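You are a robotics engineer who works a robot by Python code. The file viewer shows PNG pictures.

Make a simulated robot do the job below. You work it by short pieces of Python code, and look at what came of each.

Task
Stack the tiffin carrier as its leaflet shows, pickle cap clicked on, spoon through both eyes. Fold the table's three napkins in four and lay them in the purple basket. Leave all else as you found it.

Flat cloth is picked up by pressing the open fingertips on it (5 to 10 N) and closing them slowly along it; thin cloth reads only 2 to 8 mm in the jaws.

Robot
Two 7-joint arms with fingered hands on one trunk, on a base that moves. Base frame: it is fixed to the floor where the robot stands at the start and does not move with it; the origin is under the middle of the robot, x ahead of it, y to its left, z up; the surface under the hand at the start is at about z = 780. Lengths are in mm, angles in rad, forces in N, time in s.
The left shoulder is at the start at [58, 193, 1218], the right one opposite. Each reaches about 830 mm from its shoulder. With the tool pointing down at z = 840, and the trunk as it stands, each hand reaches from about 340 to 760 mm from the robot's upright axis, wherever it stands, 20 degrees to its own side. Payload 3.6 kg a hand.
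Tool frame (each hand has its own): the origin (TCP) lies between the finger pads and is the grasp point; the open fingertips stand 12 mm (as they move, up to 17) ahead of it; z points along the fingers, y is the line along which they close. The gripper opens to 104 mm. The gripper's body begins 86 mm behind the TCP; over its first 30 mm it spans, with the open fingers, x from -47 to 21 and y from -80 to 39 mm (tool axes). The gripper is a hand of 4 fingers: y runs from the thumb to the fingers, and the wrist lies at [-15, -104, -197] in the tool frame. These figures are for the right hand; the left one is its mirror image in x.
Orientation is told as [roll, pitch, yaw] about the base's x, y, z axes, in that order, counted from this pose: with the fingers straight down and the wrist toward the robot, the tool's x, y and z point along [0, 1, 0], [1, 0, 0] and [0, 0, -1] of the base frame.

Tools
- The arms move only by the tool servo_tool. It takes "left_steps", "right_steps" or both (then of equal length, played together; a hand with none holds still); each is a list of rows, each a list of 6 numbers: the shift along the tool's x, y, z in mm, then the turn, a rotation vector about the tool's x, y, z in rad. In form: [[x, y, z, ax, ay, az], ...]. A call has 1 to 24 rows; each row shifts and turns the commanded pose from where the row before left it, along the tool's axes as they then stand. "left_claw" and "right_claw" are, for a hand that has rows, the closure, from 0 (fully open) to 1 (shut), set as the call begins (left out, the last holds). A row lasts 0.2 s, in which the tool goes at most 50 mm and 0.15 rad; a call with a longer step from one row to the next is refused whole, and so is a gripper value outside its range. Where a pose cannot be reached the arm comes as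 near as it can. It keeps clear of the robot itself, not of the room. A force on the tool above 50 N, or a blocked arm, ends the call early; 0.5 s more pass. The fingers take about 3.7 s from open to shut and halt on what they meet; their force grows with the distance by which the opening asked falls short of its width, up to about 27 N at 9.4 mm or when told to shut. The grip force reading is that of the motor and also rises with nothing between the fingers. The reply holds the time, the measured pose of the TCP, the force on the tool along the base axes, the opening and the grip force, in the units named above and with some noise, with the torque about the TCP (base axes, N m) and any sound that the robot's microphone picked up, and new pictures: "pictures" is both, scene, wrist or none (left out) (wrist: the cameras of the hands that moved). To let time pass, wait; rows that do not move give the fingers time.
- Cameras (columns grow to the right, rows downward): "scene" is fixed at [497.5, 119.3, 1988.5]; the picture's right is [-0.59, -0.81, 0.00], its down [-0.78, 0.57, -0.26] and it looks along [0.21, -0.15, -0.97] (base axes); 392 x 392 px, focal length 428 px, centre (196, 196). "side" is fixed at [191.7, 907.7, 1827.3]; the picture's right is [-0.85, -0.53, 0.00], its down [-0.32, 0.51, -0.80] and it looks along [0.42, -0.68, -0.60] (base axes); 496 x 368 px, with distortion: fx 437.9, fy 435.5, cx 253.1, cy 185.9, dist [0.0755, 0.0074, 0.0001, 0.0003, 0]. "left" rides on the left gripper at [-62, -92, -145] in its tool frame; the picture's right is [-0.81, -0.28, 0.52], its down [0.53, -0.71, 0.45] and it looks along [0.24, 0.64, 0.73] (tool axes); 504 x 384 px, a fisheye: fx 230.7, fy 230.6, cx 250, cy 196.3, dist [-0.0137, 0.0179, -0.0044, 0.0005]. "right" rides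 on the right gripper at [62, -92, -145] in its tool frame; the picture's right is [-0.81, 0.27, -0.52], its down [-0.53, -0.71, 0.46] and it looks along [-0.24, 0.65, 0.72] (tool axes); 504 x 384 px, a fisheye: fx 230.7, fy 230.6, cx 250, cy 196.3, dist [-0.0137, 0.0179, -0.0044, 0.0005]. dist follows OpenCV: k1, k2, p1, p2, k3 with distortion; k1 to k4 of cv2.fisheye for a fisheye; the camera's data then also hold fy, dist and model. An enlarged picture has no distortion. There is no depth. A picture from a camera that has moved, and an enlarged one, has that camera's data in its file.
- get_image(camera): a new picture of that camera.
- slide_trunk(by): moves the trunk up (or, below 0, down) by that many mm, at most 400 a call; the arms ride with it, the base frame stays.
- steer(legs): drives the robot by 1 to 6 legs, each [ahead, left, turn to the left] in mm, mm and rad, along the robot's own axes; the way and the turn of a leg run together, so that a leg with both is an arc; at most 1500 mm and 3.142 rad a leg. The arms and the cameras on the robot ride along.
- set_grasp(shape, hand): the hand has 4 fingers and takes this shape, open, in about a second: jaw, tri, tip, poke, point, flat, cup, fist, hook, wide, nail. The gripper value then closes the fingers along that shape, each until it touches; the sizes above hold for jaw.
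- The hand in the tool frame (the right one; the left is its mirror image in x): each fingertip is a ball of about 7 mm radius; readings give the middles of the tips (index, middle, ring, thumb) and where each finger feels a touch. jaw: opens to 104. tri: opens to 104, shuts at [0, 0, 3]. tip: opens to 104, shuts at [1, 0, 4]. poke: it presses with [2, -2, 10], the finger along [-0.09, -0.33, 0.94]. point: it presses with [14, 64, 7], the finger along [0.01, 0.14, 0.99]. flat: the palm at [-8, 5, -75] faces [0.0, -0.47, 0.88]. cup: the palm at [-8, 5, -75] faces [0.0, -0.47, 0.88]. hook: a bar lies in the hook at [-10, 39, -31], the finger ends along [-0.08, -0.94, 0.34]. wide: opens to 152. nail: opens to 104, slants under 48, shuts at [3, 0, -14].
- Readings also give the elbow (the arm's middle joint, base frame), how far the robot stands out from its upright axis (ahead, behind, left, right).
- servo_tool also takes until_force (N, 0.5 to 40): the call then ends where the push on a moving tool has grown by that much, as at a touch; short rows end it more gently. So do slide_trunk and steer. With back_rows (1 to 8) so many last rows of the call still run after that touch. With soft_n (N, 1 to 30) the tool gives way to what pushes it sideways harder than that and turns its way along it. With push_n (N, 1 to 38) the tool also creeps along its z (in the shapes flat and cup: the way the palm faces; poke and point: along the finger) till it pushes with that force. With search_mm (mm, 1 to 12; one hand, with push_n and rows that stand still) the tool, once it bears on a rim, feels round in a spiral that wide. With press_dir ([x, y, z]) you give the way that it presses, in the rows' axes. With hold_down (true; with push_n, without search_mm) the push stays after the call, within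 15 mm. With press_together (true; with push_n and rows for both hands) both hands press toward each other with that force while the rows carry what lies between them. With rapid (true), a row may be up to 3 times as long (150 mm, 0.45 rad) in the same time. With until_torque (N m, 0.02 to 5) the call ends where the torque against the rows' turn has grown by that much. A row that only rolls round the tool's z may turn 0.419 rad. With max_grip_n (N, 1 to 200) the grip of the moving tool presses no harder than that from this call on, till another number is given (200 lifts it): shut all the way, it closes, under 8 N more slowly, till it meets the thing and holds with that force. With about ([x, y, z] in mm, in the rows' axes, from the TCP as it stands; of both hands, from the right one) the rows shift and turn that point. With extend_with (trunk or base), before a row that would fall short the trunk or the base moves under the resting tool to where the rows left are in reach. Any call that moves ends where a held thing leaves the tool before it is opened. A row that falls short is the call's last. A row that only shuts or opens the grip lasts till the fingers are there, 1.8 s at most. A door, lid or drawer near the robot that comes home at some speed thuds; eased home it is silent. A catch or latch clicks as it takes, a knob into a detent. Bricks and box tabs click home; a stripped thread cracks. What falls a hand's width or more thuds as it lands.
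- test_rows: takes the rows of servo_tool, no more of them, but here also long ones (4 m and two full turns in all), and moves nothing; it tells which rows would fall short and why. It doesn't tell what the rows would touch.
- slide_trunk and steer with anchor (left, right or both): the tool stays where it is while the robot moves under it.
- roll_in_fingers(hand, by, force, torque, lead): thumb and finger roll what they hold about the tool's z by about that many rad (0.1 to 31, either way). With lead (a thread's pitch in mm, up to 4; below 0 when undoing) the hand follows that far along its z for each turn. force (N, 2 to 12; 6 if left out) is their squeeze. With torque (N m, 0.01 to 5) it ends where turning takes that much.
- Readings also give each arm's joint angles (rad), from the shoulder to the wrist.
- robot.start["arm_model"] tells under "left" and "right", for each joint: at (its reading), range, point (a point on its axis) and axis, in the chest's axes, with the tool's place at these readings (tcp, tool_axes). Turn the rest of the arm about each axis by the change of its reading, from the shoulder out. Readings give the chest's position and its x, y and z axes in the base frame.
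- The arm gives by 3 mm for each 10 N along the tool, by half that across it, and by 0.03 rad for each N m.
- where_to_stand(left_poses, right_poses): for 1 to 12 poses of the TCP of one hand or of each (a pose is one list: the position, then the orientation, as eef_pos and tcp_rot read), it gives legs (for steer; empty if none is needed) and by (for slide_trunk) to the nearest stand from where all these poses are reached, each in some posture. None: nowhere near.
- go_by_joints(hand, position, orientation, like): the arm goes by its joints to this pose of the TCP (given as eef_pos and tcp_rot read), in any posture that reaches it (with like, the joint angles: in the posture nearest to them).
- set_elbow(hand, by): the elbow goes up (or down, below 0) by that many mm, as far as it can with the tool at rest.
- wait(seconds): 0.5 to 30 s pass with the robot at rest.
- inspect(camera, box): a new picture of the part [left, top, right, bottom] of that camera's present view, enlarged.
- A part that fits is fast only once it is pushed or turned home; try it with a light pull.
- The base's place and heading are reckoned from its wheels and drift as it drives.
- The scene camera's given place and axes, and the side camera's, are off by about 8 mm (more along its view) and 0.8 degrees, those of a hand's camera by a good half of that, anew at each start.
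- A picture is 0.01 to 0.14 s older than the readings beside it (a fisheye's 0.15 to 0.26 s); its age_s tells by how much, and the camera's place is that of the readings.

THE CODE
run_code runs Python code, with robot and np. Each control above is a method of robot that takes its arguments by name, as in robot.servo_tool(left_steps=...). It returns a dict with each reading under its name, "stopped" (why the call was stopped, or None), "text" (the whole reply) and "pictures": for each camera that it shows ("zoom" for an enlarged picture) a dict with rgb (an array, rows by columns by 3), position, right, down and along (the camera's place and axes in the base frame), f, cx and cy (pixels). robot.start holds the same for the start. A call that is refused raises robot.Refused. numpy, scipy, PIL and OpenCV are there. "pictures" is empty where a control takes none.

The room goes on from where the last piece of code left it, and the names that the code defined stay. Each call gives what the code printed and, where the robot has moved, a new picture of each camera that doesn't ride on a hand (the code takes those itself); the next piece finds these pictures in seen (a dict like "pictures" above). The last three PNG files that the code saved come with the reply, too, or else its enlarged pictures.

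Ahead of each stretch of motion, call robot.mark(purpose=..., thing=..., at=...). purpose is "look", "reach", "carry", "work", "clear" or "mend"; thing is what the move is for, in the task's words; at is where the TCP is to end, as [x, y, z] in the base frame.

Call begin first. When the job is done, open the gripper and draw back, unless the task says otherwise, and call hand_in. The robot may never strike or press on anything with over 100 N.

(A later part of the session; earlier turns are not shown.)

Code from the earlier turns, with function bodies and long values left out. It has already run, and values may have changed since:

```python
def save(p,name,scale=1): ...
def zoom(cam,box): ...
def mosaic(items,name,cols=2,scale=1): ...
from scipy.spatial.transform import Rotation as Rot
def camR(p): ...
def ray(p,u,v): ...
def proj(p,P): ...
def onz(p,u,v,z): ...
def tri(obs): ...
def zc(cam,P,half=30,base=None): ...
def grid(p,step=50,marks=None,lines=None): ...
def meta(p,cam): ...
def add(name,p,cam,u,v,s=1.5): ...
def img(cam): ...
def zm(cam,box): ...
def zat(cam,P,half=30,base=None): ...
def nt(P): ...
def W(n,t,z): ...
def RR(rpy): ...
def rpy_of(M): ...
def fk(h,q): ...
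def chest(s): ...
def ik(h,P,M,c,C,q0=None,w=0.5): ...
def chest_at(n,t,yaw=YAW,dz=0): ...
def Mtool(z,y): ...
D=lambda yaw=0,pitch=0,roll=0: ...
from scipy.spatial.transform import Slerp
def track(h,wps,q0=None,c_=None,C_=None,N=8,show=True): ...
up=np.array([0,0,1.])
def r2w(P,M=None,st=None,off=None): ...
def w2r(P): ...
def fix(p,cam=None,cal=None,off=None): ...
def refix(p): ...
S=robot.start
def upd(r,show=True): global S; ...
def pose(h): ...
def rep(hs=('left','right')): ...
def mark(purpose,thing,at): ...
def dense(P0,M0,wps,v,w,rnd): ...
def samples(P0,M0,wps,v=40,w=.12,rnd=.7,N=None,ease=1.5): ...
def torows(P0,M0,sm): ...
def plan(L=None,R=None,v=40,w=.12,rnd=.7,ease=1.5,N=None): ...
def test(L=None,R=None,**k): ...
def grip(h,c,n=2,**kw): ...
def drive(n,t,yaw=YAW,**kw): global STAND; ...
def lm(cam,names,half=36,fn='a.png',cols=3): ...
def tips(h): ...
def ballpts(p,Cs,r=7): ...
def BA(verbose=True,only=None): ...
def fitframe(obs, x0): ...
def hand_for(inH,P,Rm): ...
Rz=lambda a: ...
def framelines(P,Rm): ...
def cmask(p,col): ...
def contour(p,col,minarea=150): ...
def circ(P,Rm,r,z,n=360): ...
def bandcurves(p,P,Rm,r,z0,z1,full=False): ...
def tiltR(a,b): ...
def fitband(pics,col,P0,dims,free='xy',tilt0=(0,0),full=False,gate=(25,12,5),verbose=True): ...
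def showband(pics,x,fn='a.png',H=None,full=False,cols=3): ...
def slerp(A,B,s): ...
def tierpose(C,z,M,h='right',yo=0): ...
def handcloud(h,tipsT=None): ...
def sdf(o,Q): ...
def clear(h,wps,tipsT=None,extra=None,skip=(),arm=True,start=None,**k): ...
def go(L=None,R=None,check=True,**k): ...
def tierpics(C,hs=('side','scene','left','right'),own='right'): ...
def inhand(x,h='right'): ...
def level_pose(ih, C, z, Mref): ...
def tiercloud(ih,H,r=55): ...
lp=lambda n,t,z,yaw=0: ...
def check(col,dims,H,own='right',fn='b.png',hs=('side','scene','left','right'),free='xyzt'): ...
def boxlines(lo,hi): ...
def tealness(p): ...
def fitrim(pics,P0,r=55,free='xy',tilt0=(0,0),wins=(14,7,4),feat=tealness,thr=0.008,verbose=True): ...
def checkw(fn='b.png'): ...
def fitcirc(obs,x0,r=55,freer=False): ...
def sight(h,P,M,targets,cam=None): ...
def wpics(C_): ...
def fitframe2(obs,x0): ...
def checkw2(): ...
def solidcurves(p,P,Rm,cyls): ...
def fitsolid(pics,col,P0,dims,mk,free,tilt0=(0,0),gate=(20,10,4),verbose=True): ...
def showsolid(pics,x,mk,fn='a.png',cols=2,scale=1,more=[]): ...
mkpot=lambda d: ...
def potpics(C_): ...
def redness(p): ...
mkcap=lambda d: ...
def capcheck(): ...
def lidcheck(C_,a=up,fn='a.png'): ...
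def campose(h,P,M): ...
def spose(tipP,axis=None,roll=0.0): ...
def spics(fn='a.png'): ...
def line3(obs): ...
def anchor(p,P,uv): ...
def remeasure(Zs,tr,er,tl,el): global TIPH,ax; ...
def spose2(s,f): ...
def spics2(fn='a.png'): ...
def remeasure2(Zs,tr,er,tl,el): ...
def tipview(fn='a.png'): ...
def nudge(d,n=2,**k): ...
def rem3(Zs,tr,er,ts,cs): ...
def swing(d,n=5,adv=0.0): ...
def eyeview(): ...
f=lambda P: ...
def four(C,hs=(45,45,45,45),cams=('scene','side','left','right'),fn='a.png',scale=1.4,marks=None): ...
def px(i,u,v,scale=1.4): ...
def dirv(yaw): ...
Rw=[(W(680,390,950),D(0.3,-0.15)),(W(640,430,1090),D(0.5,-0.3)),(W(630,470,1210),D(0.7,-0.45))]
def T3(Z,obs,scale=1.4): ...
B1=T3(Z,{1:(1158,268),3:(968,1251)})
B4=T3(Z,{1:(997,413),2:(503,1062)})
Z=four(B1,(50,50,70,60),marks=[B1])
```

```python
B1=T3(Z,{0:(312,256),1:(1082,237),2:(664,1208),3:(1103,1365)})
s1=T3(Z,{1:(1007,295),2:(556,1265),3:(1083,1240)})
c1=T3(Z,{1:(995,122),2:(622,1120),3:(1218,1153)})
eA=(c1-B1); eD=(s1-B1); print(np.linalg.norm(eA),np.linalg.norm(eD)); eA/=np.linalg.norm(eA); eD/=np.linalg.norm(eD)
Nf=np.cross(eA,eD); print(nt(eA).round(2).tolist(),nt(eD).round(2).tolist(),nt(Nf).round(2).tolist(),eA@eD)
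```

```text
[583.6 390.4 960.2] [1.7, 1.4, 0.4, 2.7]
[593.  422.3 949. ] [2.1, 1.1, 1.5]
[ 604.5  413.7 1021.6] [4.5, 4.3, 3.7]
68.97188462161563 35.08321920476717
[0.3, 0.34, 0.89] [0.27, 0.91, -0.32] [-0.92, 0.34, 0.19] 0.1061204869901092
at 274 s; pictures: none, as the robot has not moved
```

```python
Pr,Mr=pose('right'); c_,C_=r2w(*chest(S))
qR=np.array(S['right_joint angles']); qL=np.array(S['left_joint angles'])
def Rzz(a): return Rot.from_euler('z',a).as_matrix()
def follow(h,q,P0,M0,P,M,N=8):
    sl=Slerp([0,1],Rot.from_matrix([M0,M])); w=0
    for s in np.linspace(0,1,N+1)[1:]:
        q,e,er,pts=ik(h,P0+(P-P0)*s,sl(s).as_matrix(),c_,C_,q); w=max(w,e+300*er)
    return q,w,pts
def HS(az,tilt):  # handshake pose of the left hand: fingers toward az, tilted down
    z=dirv(az)*np.cos(tilt)-up*np.sin(tilt); return Mtool(z,dirv(az+np.pi/2))
for hold,rot,pit in [((660,440,1170),-1.5,-0.3),((660,440,1170),-1.5,-0.1),((660,480,1170),-1.2,-0.2),((660,400,1170),-1.8,-0.1),((660,520,1170),-1.0,-0.2)]:
    H=W(*hold); q,w,pts=follow('right',qR,Pr,Mr,H,D(0.7+rot,pit)); print('R',hold,rot,round(w,1),q.round(2).tolist(),nt(pts[3]),nt(pts[5]))
    b=H+Rzz(rot)@(B1-Pr)
    for mis,tilt in [(0.3,0.5),(0.5,0.5),(0.5,0.9)]:
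        az=1.28+rot-mis; q,w,pts=follow('left',qL,*pose('left'),b,HS(az,tilt)); print('   L',round(az,2),tilt,nt(b),round(w,1),q.round(2).tolist(),nt(pts[3]),nt(pts[5]))
```

```text
R (660, 440, 1170) -1.5 0.0 [2.56, 0.3, -1.8, 1.9, 1.34, -1.99, 2.2] [ 489.2  261.2 1370.9] [ 539.1  543.  1327.5]
   L -0.52 0.5 [578.2 480.  919.5] 38.2 [-0.08, -0.34, -0.67, 2.12, -1.26, -0.84, 1.97] [107.8 590.2 948.8] [ 369.9  479.  1000.9]
   L -0.72 0.5 [578.2 480.  919.5] 32.4 [0.22, 0.09, -0.84, 2.22, -0.9, -1.13, 2.03] [185.1 716.1 901.7] [ 373.8  520.4 1000.9]
   L -0.72 0.9 [578.2 480.  919.5] 19.9 [0.94, 0.23, -1.26, 2.21, -0.35, -1.99, 2.17] [388.7 753.8 946.9] [ 408.4  490.1 1064.7]
R (660, 440, 1170) -1.5 0.0 [2.46, 0.38, -1.65, 1.83, 1.39, -1.99, 2.09] [ 495.6  237.  1346.8] [ 563.1  518.3 1355.8]
   L -0.52 0.5 [578.2 480.  919.5] 38.2 [-0.08, -0.34, -0.67, 2.12, -1.26, -0.84, 1.97] [107.8 590.2 948.8] [ 369.9  479.  1000.9]
   L -0.72 0.5 [578.2 480.  919.5] 32.4 [0.22, 0.09, -0.84, 2.22, -0.9, -1.13, 2.03] [185.1 716.1 901.7] [ 373.8  520.4 1000.9]
   L -0.72 0.9 [578.2 480.  919.5] 19.9 [0.94, 0.23, -1.26, 2.21, -0.35, -1.99, 2.17] [388.7 753.8 946.9] [ 408.4  490.1 1064.7]
R (660, 480, 1170) -1.2 0.0 [2.35, 0.35, -1.52, 1.93, 1.17, -1.99, 1.91] [ 510.1  246.7 1320.5] [ 528.6  534.8 1342.5]
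   L -0.22 0.5 [570.1 494.  919.5] 46.2 [-0.02, -0.38, -0.76, 1.98, -1.57, -1.15, 2.3] [126.3 576.1 947.9] [ 371.3  431.5 1000.9]
   L -0.42 0.5 [570.1 494.  919.5] 44.4 [-0.14, -0.38, -0.67, 2.11, -1.41, -0.86, 2.08] [ 96.5 577.9 960.3] [ 362.9  472.2 1000.9]
   L -0.42 0.9 [570.1 494.  919.5] 83.4 [1.53, 0.3, -1.72, 2.12, 0.31, -1.99, 2.98] [ 499.9  774.9 1071.4] [ 443.8  491.4 1055.8]
R (660, 400, 1170) -1.8 0.0 [2.58, 0.38, -1.83, 1.75, 1.56, -1.99, 2.28] [ 481.   236.  1372.1] [ 590.6  503.5 1355.7]
   L -0.82 0.5 [593.7 462.4 919.5] 21.4 [0.66, 0.33, -1.16, 2.19, -0.68, -1.39, 2.32] [309.7 787.6 919.7] [ 394.4  523.  1000.9]
   L -1.02 0.5 [593.7 462.4 919.5] 12.3 [0.89, 0.53, -1.32, 2.23, -0.48, -1.28, 2.44] [361.1 843.9 961.9] [ 410.4  561.4 1000.9]
   L -1.02 0.9 [593.7 462.4 919.5] 5.2 [1.44, 0.41, -1.63, 2.23, 0.1, -1.71, 2.48] [ 479.8  807.9 1053.8] [ 434.4  522.2 1064.7]
R (660, 520, 1170) -1.0 0.0 [2.23, 0.29, -1.38, 1.93, 1.03, -1.98, 1.73] [ 524.   263.  1289.5] [ 520.3  547.6 1342.5]
   L -0.02 0.5 [569.1 515.9 919.5] 48.0 [0.09, -0.38, -0.78, 1.9, -1.62, -1.4, 2.41] [153.9 575.7 939.1] [ 386.7  415.2 1000.9]
   L -0.22 0.5 [569.1 515.9 919.5] 48.2 [-0.07, -0.38, -0.71, 2.05, -1.56, -1.07, 2.27] [113.2 577.2 952.7] [ 370.3  453.4 1000.9]
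   L -0.22 0.9 [569.1 515.9 919.5] 128.6 [1.41, 0.37, -1.61, 2.08, 0.25, -1.99, 2.98] [ 479.5  795.9 1046.6] [ 463.   507.  1043.8]
at 274 s; pictures: none, as the robot has not moved
```

```python
def AG(az,roll):  # left hand, fingers down and leaning toward az (tool +x side), closing across az
    z=dirv(az)*np.sin(roll)-up*np.cos(roll); return Mtool(z,dirv(az-np.pi/2))
for hold,rot,pit in [((690,540,1180),-0.6,-0.35),((680,580,1180),-0.4,-0.35),((690,520,1180),-0.8,-0.35)]:
    H=W(*hold); q,w,pts=follow('right',qR,Pr,Mr,H,D(0.7+rot,pit)); print('R',hold,rot,round(w,1),q.round(2).tolist(),nt(pts[3]),nt(pts[5]))
    b=H+Rzz(rot)@(B1-Pr)
    for mis,roll in [(0.0,0.6),(0.2,0.6),(0.2,0.9)]:
        az=1.28+rot-mis; q,w,pts=follow('left',qL,*pose('left'),b,AG(az,roll)); print('   L',round(az,2),roll,nt(b),round(w,1),q.round(2).tolist(),nt(pts[3]),nt(pts[5]))
```

```text
R (690, 540, 1180) -0.6 0.0 [2.16, 0.42, -1.36, 2.02, 0.84, -1.65, 1.4] [ 518.3  225.6 1269.1] [ 526.5  508.6 1329.4]
   L 0.68 0.6 [607.9 500.8 929.5] 0.0 [1.95, 0.33, -1.95, 2.2, 0.45, -1.45, 1.0] [ 530.4  787.3 1189.9] [ 465.2  519.8 1100.7]
   L 0.48 0.6 [607.9 500.8 929.5] 0.0 [1.95, 0.44, -1.95, 2.24, 0.39, -1.26, 0.83] [ 520.7  818.7 1190. ] [ 471.8  547.8 1100.7]
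   L 0.48 0.9 [607.9 500.8 929.5] 9.1 [1.73, 0.36, -1.91, 2.25, 0.06, -1.58, 0.65] [ 516.1  796.2 1125.2] [ 430.8  526.5 1063.8]
R (680, 580, 1180) -0.4 0.0 [2.15, 0.39, -1.34, 2.0, 0.86, -1.5, 1.29] [ 521.7  234.3 1266. ] [ 526.   516.8 1329.4]
   L 0.88 0.6 [607.3 525.3 929.5] 0.0 [1.95, 0.32, -1.94, 2.19, 0.51, -1.6, 1.13] [ 531.5  782.7 1189.1] [ 463.7  515.6 1100.7]
   L 0.68 0.6 [607.3 525.3 929.5] 0.0 [1.95, 0.42, -1.95, 2.26, 0.42, -1.43, 0.98] [ 522.4  814.  1188.6] [ 464.6  544.3 1100.7]
   L 0.68 0.9 [607.3 525.3 929.5] 6.3 [1.82, 0.29, -1.99, 2.23, 0.18, -1.75, 0.86] [ 527.9  773.4 1149.3] [ 428.7  515.3 1063.8]
R (690, 520, 1180) -0.8 0.0 [2.19, 0.38, -1.38, 2.0, 0.83, -1.82, 1.54] [ 520.8  237.3 1275.4] [ 523.6  521.7 1329.4]
   L 0.48 0.6 [601.7 497.9 929.5] 0.0 [1.95, 0.43, -1.96, 2.25, 0.39, -1.28, 0.85] [ 522.2  814.6 1189.2] [ 465.7  544.9 1100.7]
   L 0.28 0.6 [601.7 497.9 929.5] 0.0 [1.96, 0.53, -1.96, 2.27, 0.38, -1.06, 0.67] [ 510.3  844.  1191.2] [ 477.7  571.  1100.7]
   L 0.28 0.9 [601.7 497.9 929.5] 14.9 [1.51, 0.53, -1.71, 2.31, -0.03, -1.36, 0.31] [ 476.5  844.2 1076.6] [ 433.3  558.3 1063.8]
at 274 s; pictures: none, as the robot has not moved
```

```python
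rot=-0.45; H=W(700,545,1190); b=H+Rzz(rot)@(B1-Pr); az=1.28+rot-0.1; print(nt(b),az)
pre=b-55*dirv(az)+12*up
Lw=[(W(590,690,935),AG(1.1,0.25)),(W(560,570,925),AG(0.85,0.5)),(pre,AG(az,0.6))]
Rw=[(W(695,480,1200),D(0.5,-0.4)),(H,D(0.7+rot,-0.35))]
mark('reach','second corner of the blue napkin',b)
upd(robot.set_grasp(shape='tri',hand='left'),False)
clear('left',Lw); clear('right',Rw); test(Lw,Rw,v=35)
```

```text
[624.6 494.  939.5] 0.7300000000000001
left 12 rows; clearances {} max q4 2.46 ikerr 0.0
right 6 rows; clearances {} max q4 2.25 ikerr 0.0
13 rows every row is in reach
left fingertips at the last pose, as now bent (base frame): [[674.0, 307.0, 943.0], [687.0, 312.0, 953.0], [635.0, 357.0, 1011.0], [617.0, 407.0, 950.0]]
right fingertips at the last pose, as now bent (base frame): [[775.0, 432.0, 1187.0], [781.0, 415.0, 1186.0], [752.0, 397.0, 1251.0], [768.0, 421.0, 1183.0]]
at 275 s; pictures: scene, side
```

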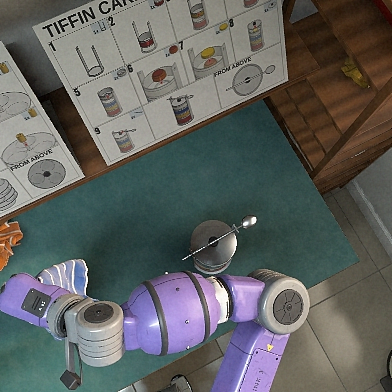

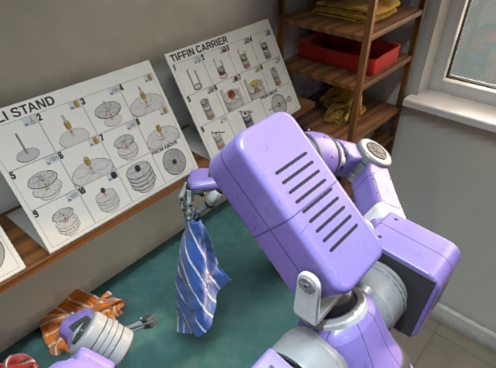

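```python
go(Lw,Rw,lc=0.42,v=30,max_grip_n=200)
upd(robot.wait(seconds=1.0),False)
Z=four(b,(50,50,80,60),marks=[b])
```

```text
left nt [582.9 456.8 951.6] rpy [0.602, -0.002, -0.839] F [-0.5  0.  -0.1] T [-0.07, -0.08, -0.02] open 60.2 g 0.1 q [1.91, 0.17, -1.83, 2.16, 0.53, -1.65, 1.03] el [ 544.5  726.6 1179. ]
right nt [ 700.5  544.3 1190.3] rpy [-0.007, -0.354, 0.248] F [-0.   0.2  0.2] T [-0.04, 0.04, -0.01] open 0.0 g 26.7 q [2.15, 0.46, -1.32, 1.98, 0.88, -1.49, 1.24] el [ 514.3  204.1 1266. ]
t 280.8 stopped: None [("left joints allow a turn about the tool's z of", [2.967, -0.524]), ("right joints allow a turn about the tool's z of", [2.443, -3.491])]
at 282 s; pictures: scene, side, a.png
```

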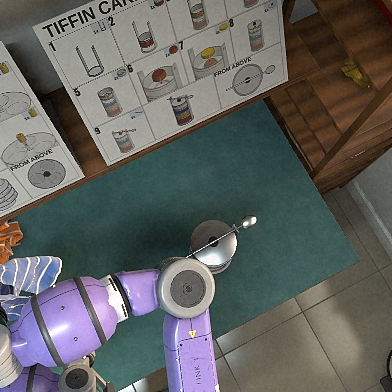

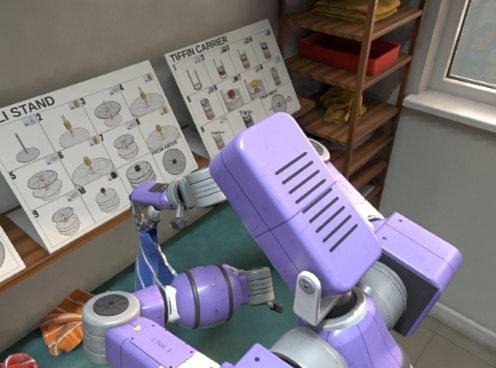

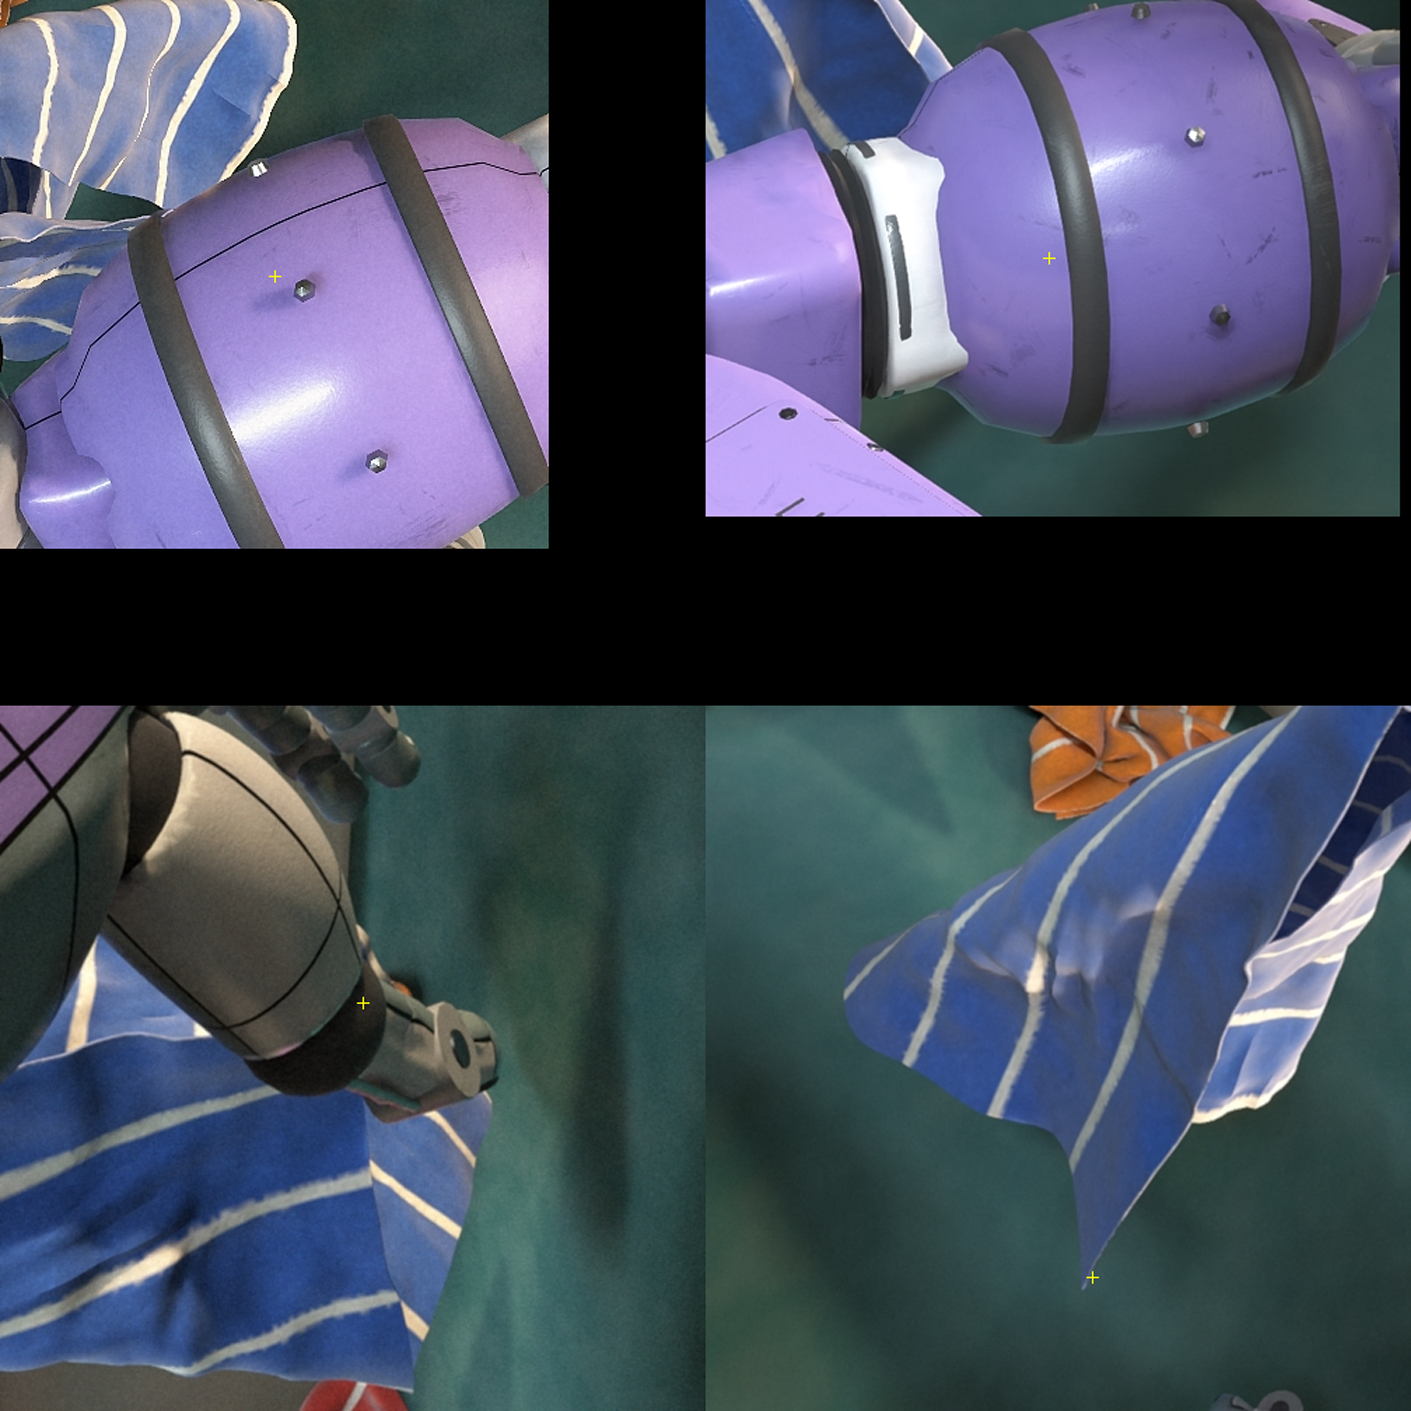

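```python
dg=Rzz(rot)@((eA+eD)/np.linalg.norm(eA+eD)); ML=AG(az,0.6)
G=b+16*dg-4*ML[:,2]
mark('reach','second corner of the blue napkin',G)
go([(G,ML)],None,v=20)
Z=four(b,(50,50,80,45),marks=[b,G+4*ML[:,2]])
```

```text
left nt [635.2 501.9 949.3] rpy [0.6, -0.003, -0.839] F [-0.5  0.2 -0.2] T [-0.08, -0.09, -0.05] open 60.2 g 0.1 q [1.95, 0.35, -1.85, 2.13, 0.51, -1.45, 0.92] el [ 535.9  783.9 1191. ]
t 284.0 stopped: None [("left joints allow a turn about the tool's z of", [1.396, -0.698])]
at 284 s; pictures: scene, side, a.png
```

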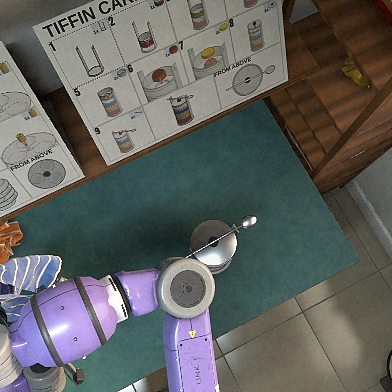

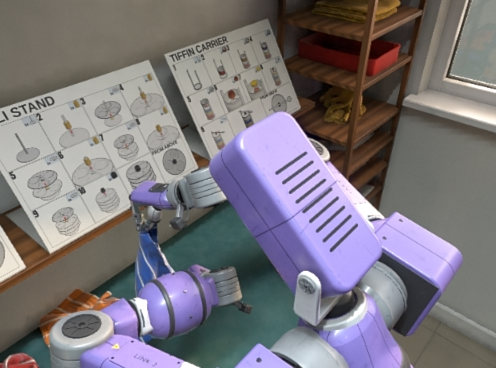

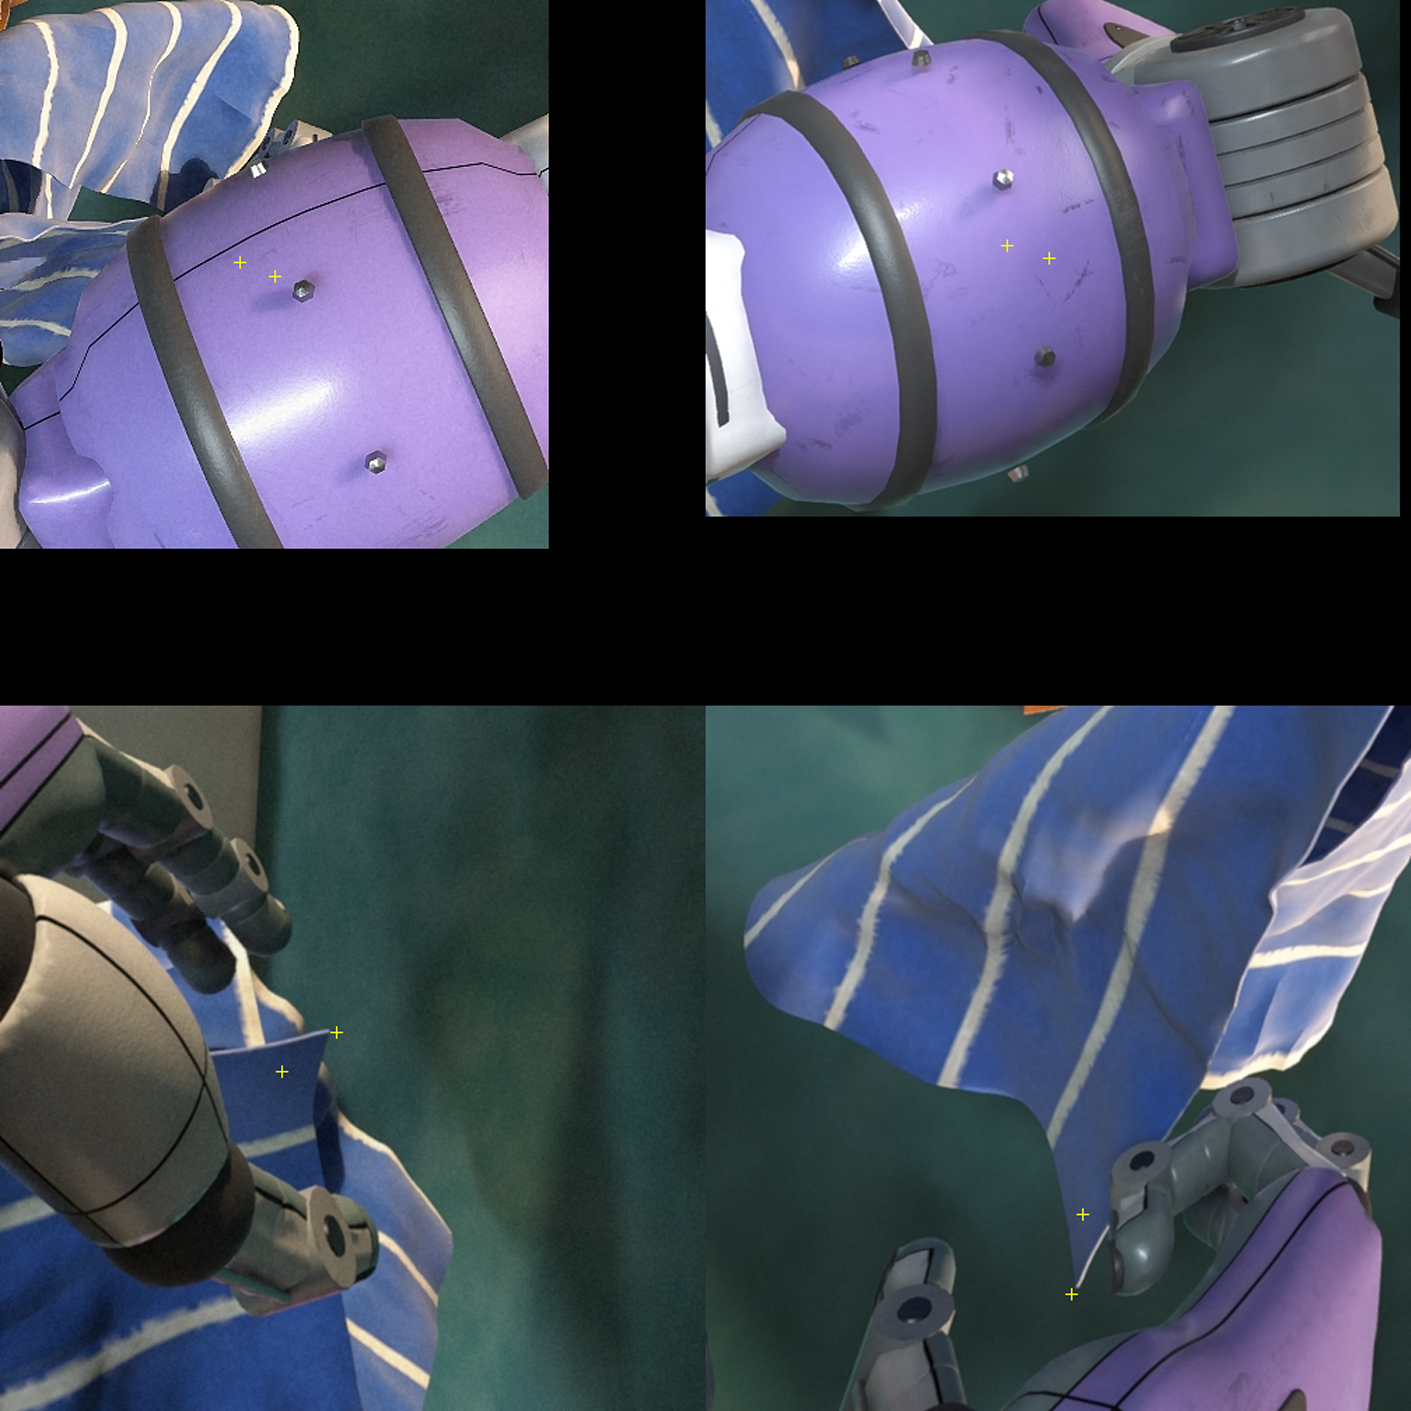

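```python
mark('work','pinch the second corner',G)
upd(robot.servo_tool(left_steps=[[0,0,0,0,0,0]],left_claw=1.0),False); upd(robot.servo_tool(left_steps=[[0]*6]*2),False); rep(['left']); print(S['left_fingertips'])
Z=four(b,(50,50,80,45),marks=[b,G+4*ML[:,2]])
```

```text
left nt [635.2 501.8 949.9] rpy [0.599, 0.002, -0.844] F [-0.2  0.2  0.2] T [-0.07, -0.06, -0.01] open 0.0 g 27.0 q [1.95, 0.35, -1.85, 2.13, 0.52, -1.45, 0.91] el [ 535.7  784.9 1191. ]
t 288.4 stopped: None [('left_mean force', [-0.28, 0.23, 0.11]), ('right_mean force', [0.15, 0.05, -0.1]), ("left joints allow a turn about the tool's z of", [1.396, -0.698])]
[[-7.9, -0.4, 2.9], [8.9, -0.2, 3.8], [25.1, -5.0, -65.4], [0.0, -5.5, 2.8]]
at 289 s; pictures: scene, side, a.png
```

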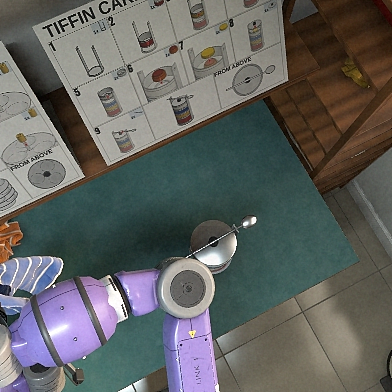

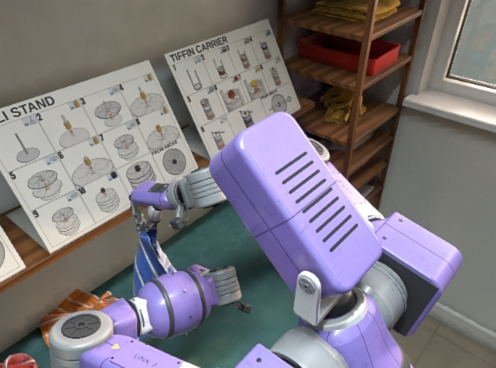

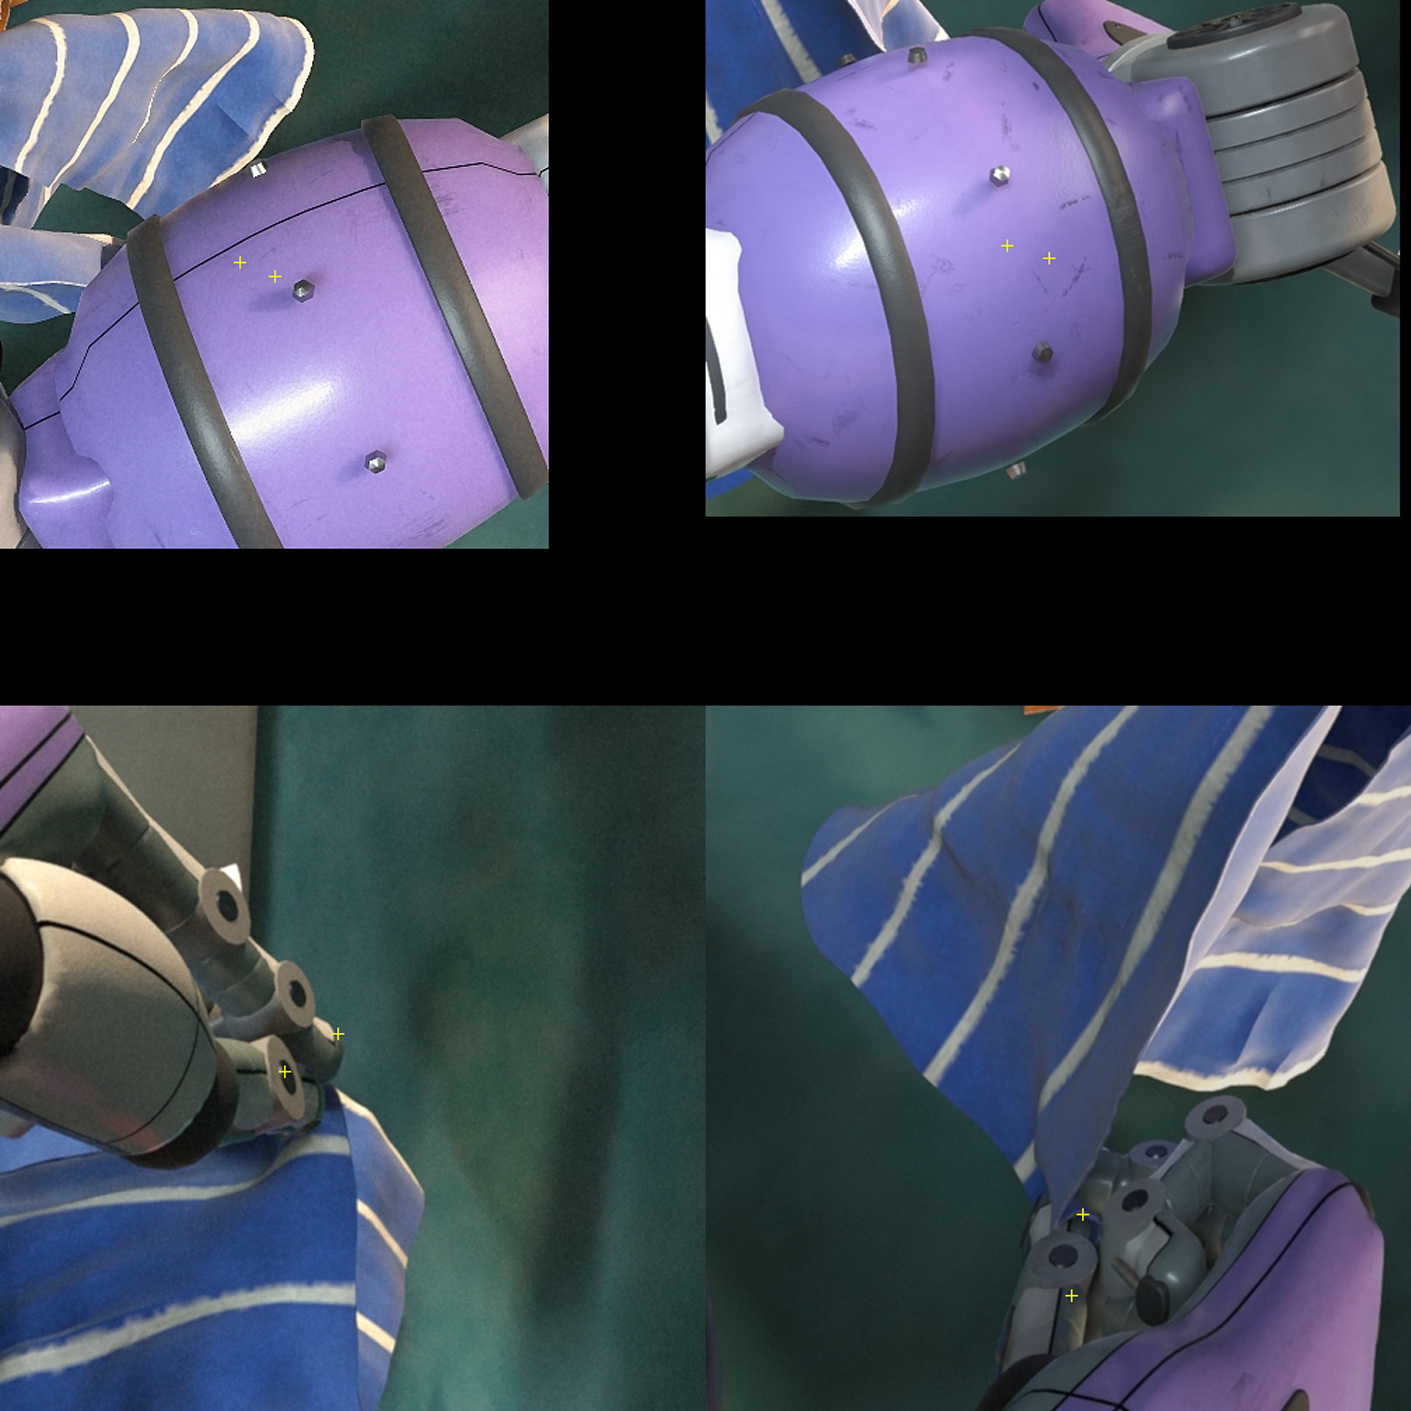

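```python
Pl,Ml=pose('left'); Pr,Mr=pose('right'); print(np.linalg.norm(Pl-Pr))
Lw=[(W(615,580,950),AG(0.65,0.5)),(W(630,655,1020),AG(0.5,0.25)),(W(640,670,1110),AG(0.4,0.0))]
Rw=[(W(685,490,1160),D(0.4,-0.3)),(W(660,445,1130),D(0.55,-0.25)),(W(640,420,1110),D(0.65,-0.15))]
def pairdist(L,R,**k):
    n=max(len(samples(*pose('left'),L,**k)),len(samples(*pose('right'),R,**k)))
    a=samples(*pose('left'),L,N=n,**k); b=samples(*pose('right'),R,N=n,**k)
    print([int(np.linalg.norm(x[0]-y[0])) for x,y in zip(a,b)])
pairdist(Lw,Rw,v=28); clear('left',Lw); clear('right',Rw); test(Lw,Rw,v=28)
```

```text
252.5436397932049
[248, 240, 239, 236, 228, 224, 226, 230, 231, 235, 245, 250]
left 9 rows; clearances {} max q4 2.33 ikerr 0.0
right 6 rows; clearances {} max q4 2.2 ikerr 0.0
12 rows every row is in reach
left fingertips at the last pose, as now bent (base frame): [[729.0, 555.0, 1107.0], [746.0, 559.0, 1106.0], [760.0, 567.0, 1176.0], [736.0, 563.0, 1107.0]]
right fingertips at the last pose, as now bent (base frame): [[691.0, 318.0, 1106.0], [703.0, 305.0, 1105.0], [696.0, 282.0, 1174.0], [689.0, 305.0, 1104.0]]
at 289 s; pictures: scene, side
```

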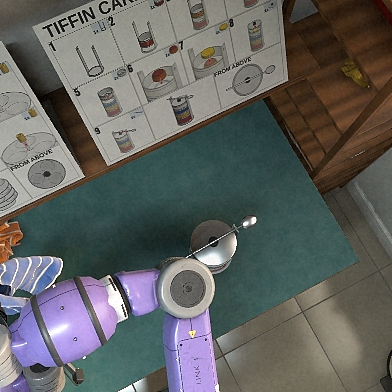

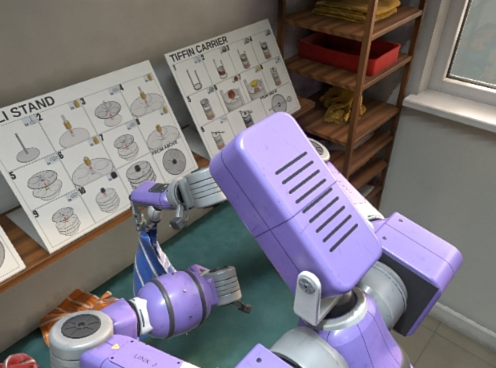

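```python
mark('work','spread the blue napkin',Lw[-1][0])
go(Lw,Rw,v=28)
Z=four(W(640,545,990),(80,100,130,130))
```

```text
left nt [ 640.3  670.2 1108.6] rpy [0.002, -0.002, -1.171] F [-0.  -1.1  0. ] T [-0.03, -0.01, -0.02] open 0.0 g 26.9 q [2.35, 1.04, -1.72, 1.88, 2.02, -1.06, -0.38] el [ 409.3  958.9 1272. ]
right nt [ 639.2  420.8 1109.7] rpy [0.003, -0.148, 0.648] F [-0.   1.4  0.5] T [-0.04, 0.04, -0.03] open 0.0 g 26.7 q [1.98, 1.0, -1.28, 2.2, 1.3, -1.13, 0.61] el [ 417.1   71.1 1218. ]
t 292.4 stopped: None [("left joints allow a turn about the tool's z of", [2.618, -3.491]), ("right joints allow a turn about the tool's z of", [2.967, -3.491])]
at 293 s; pictures: scene, side, a.png
```

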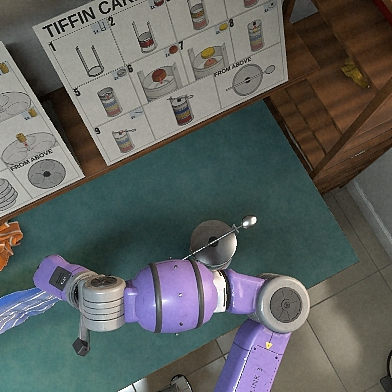

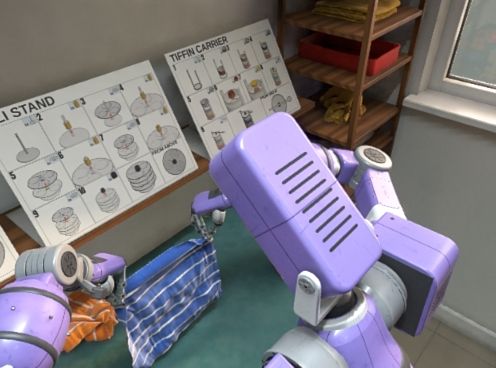

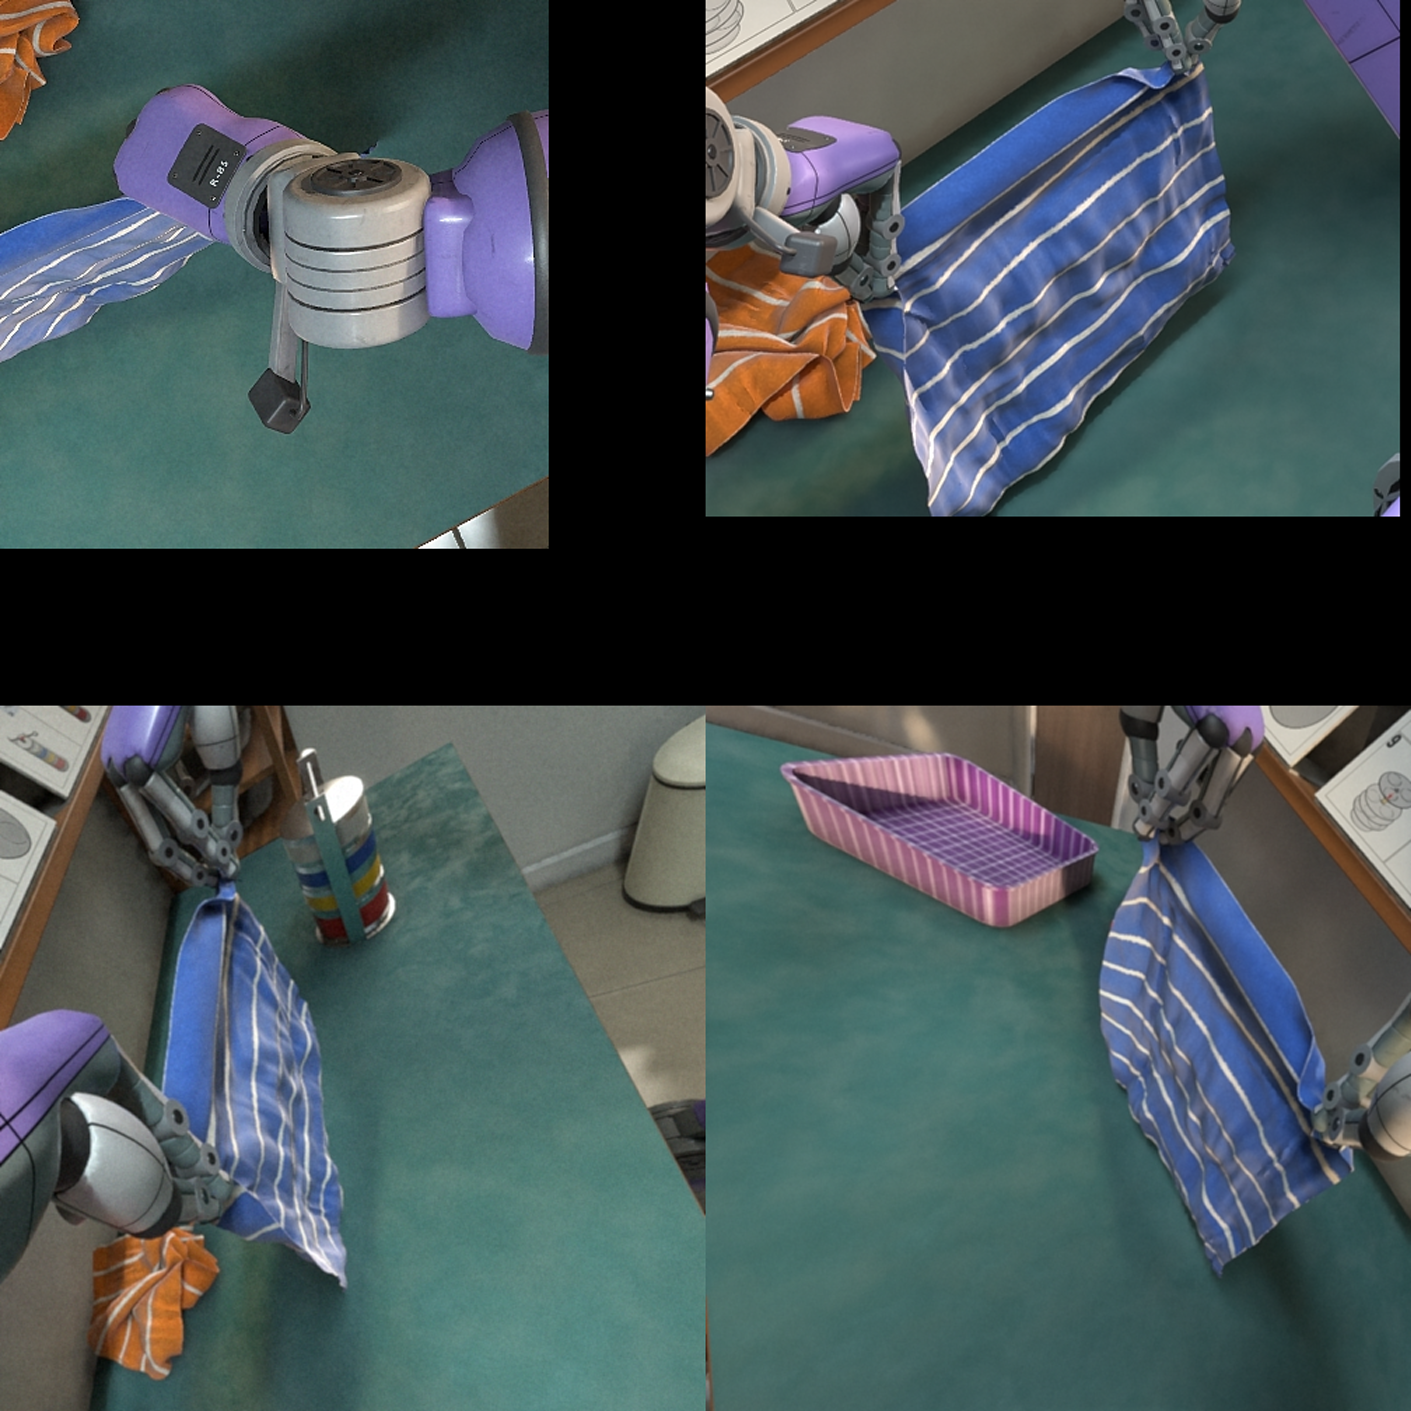

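```python
Pl,Ml=pose('left'); Pr,Mr=pose('right')
zs=[zat('side',Pr-15*up,22),zat('side',Pl-15*up,26),zat('left',Pr-15*up,28),zat('right',Pl-15*up,28),zat('left',Pl-10*up+10*Ml[:,0],70),zat('right',Pr-10*up,70)]
mosaic([z['rgb'] for z in zs],'b.png',3,0.98)
Z=four(W(640,545,900),(80,90,100,100))
```

```text
at 293 s; pictures: b.png, a.png
```

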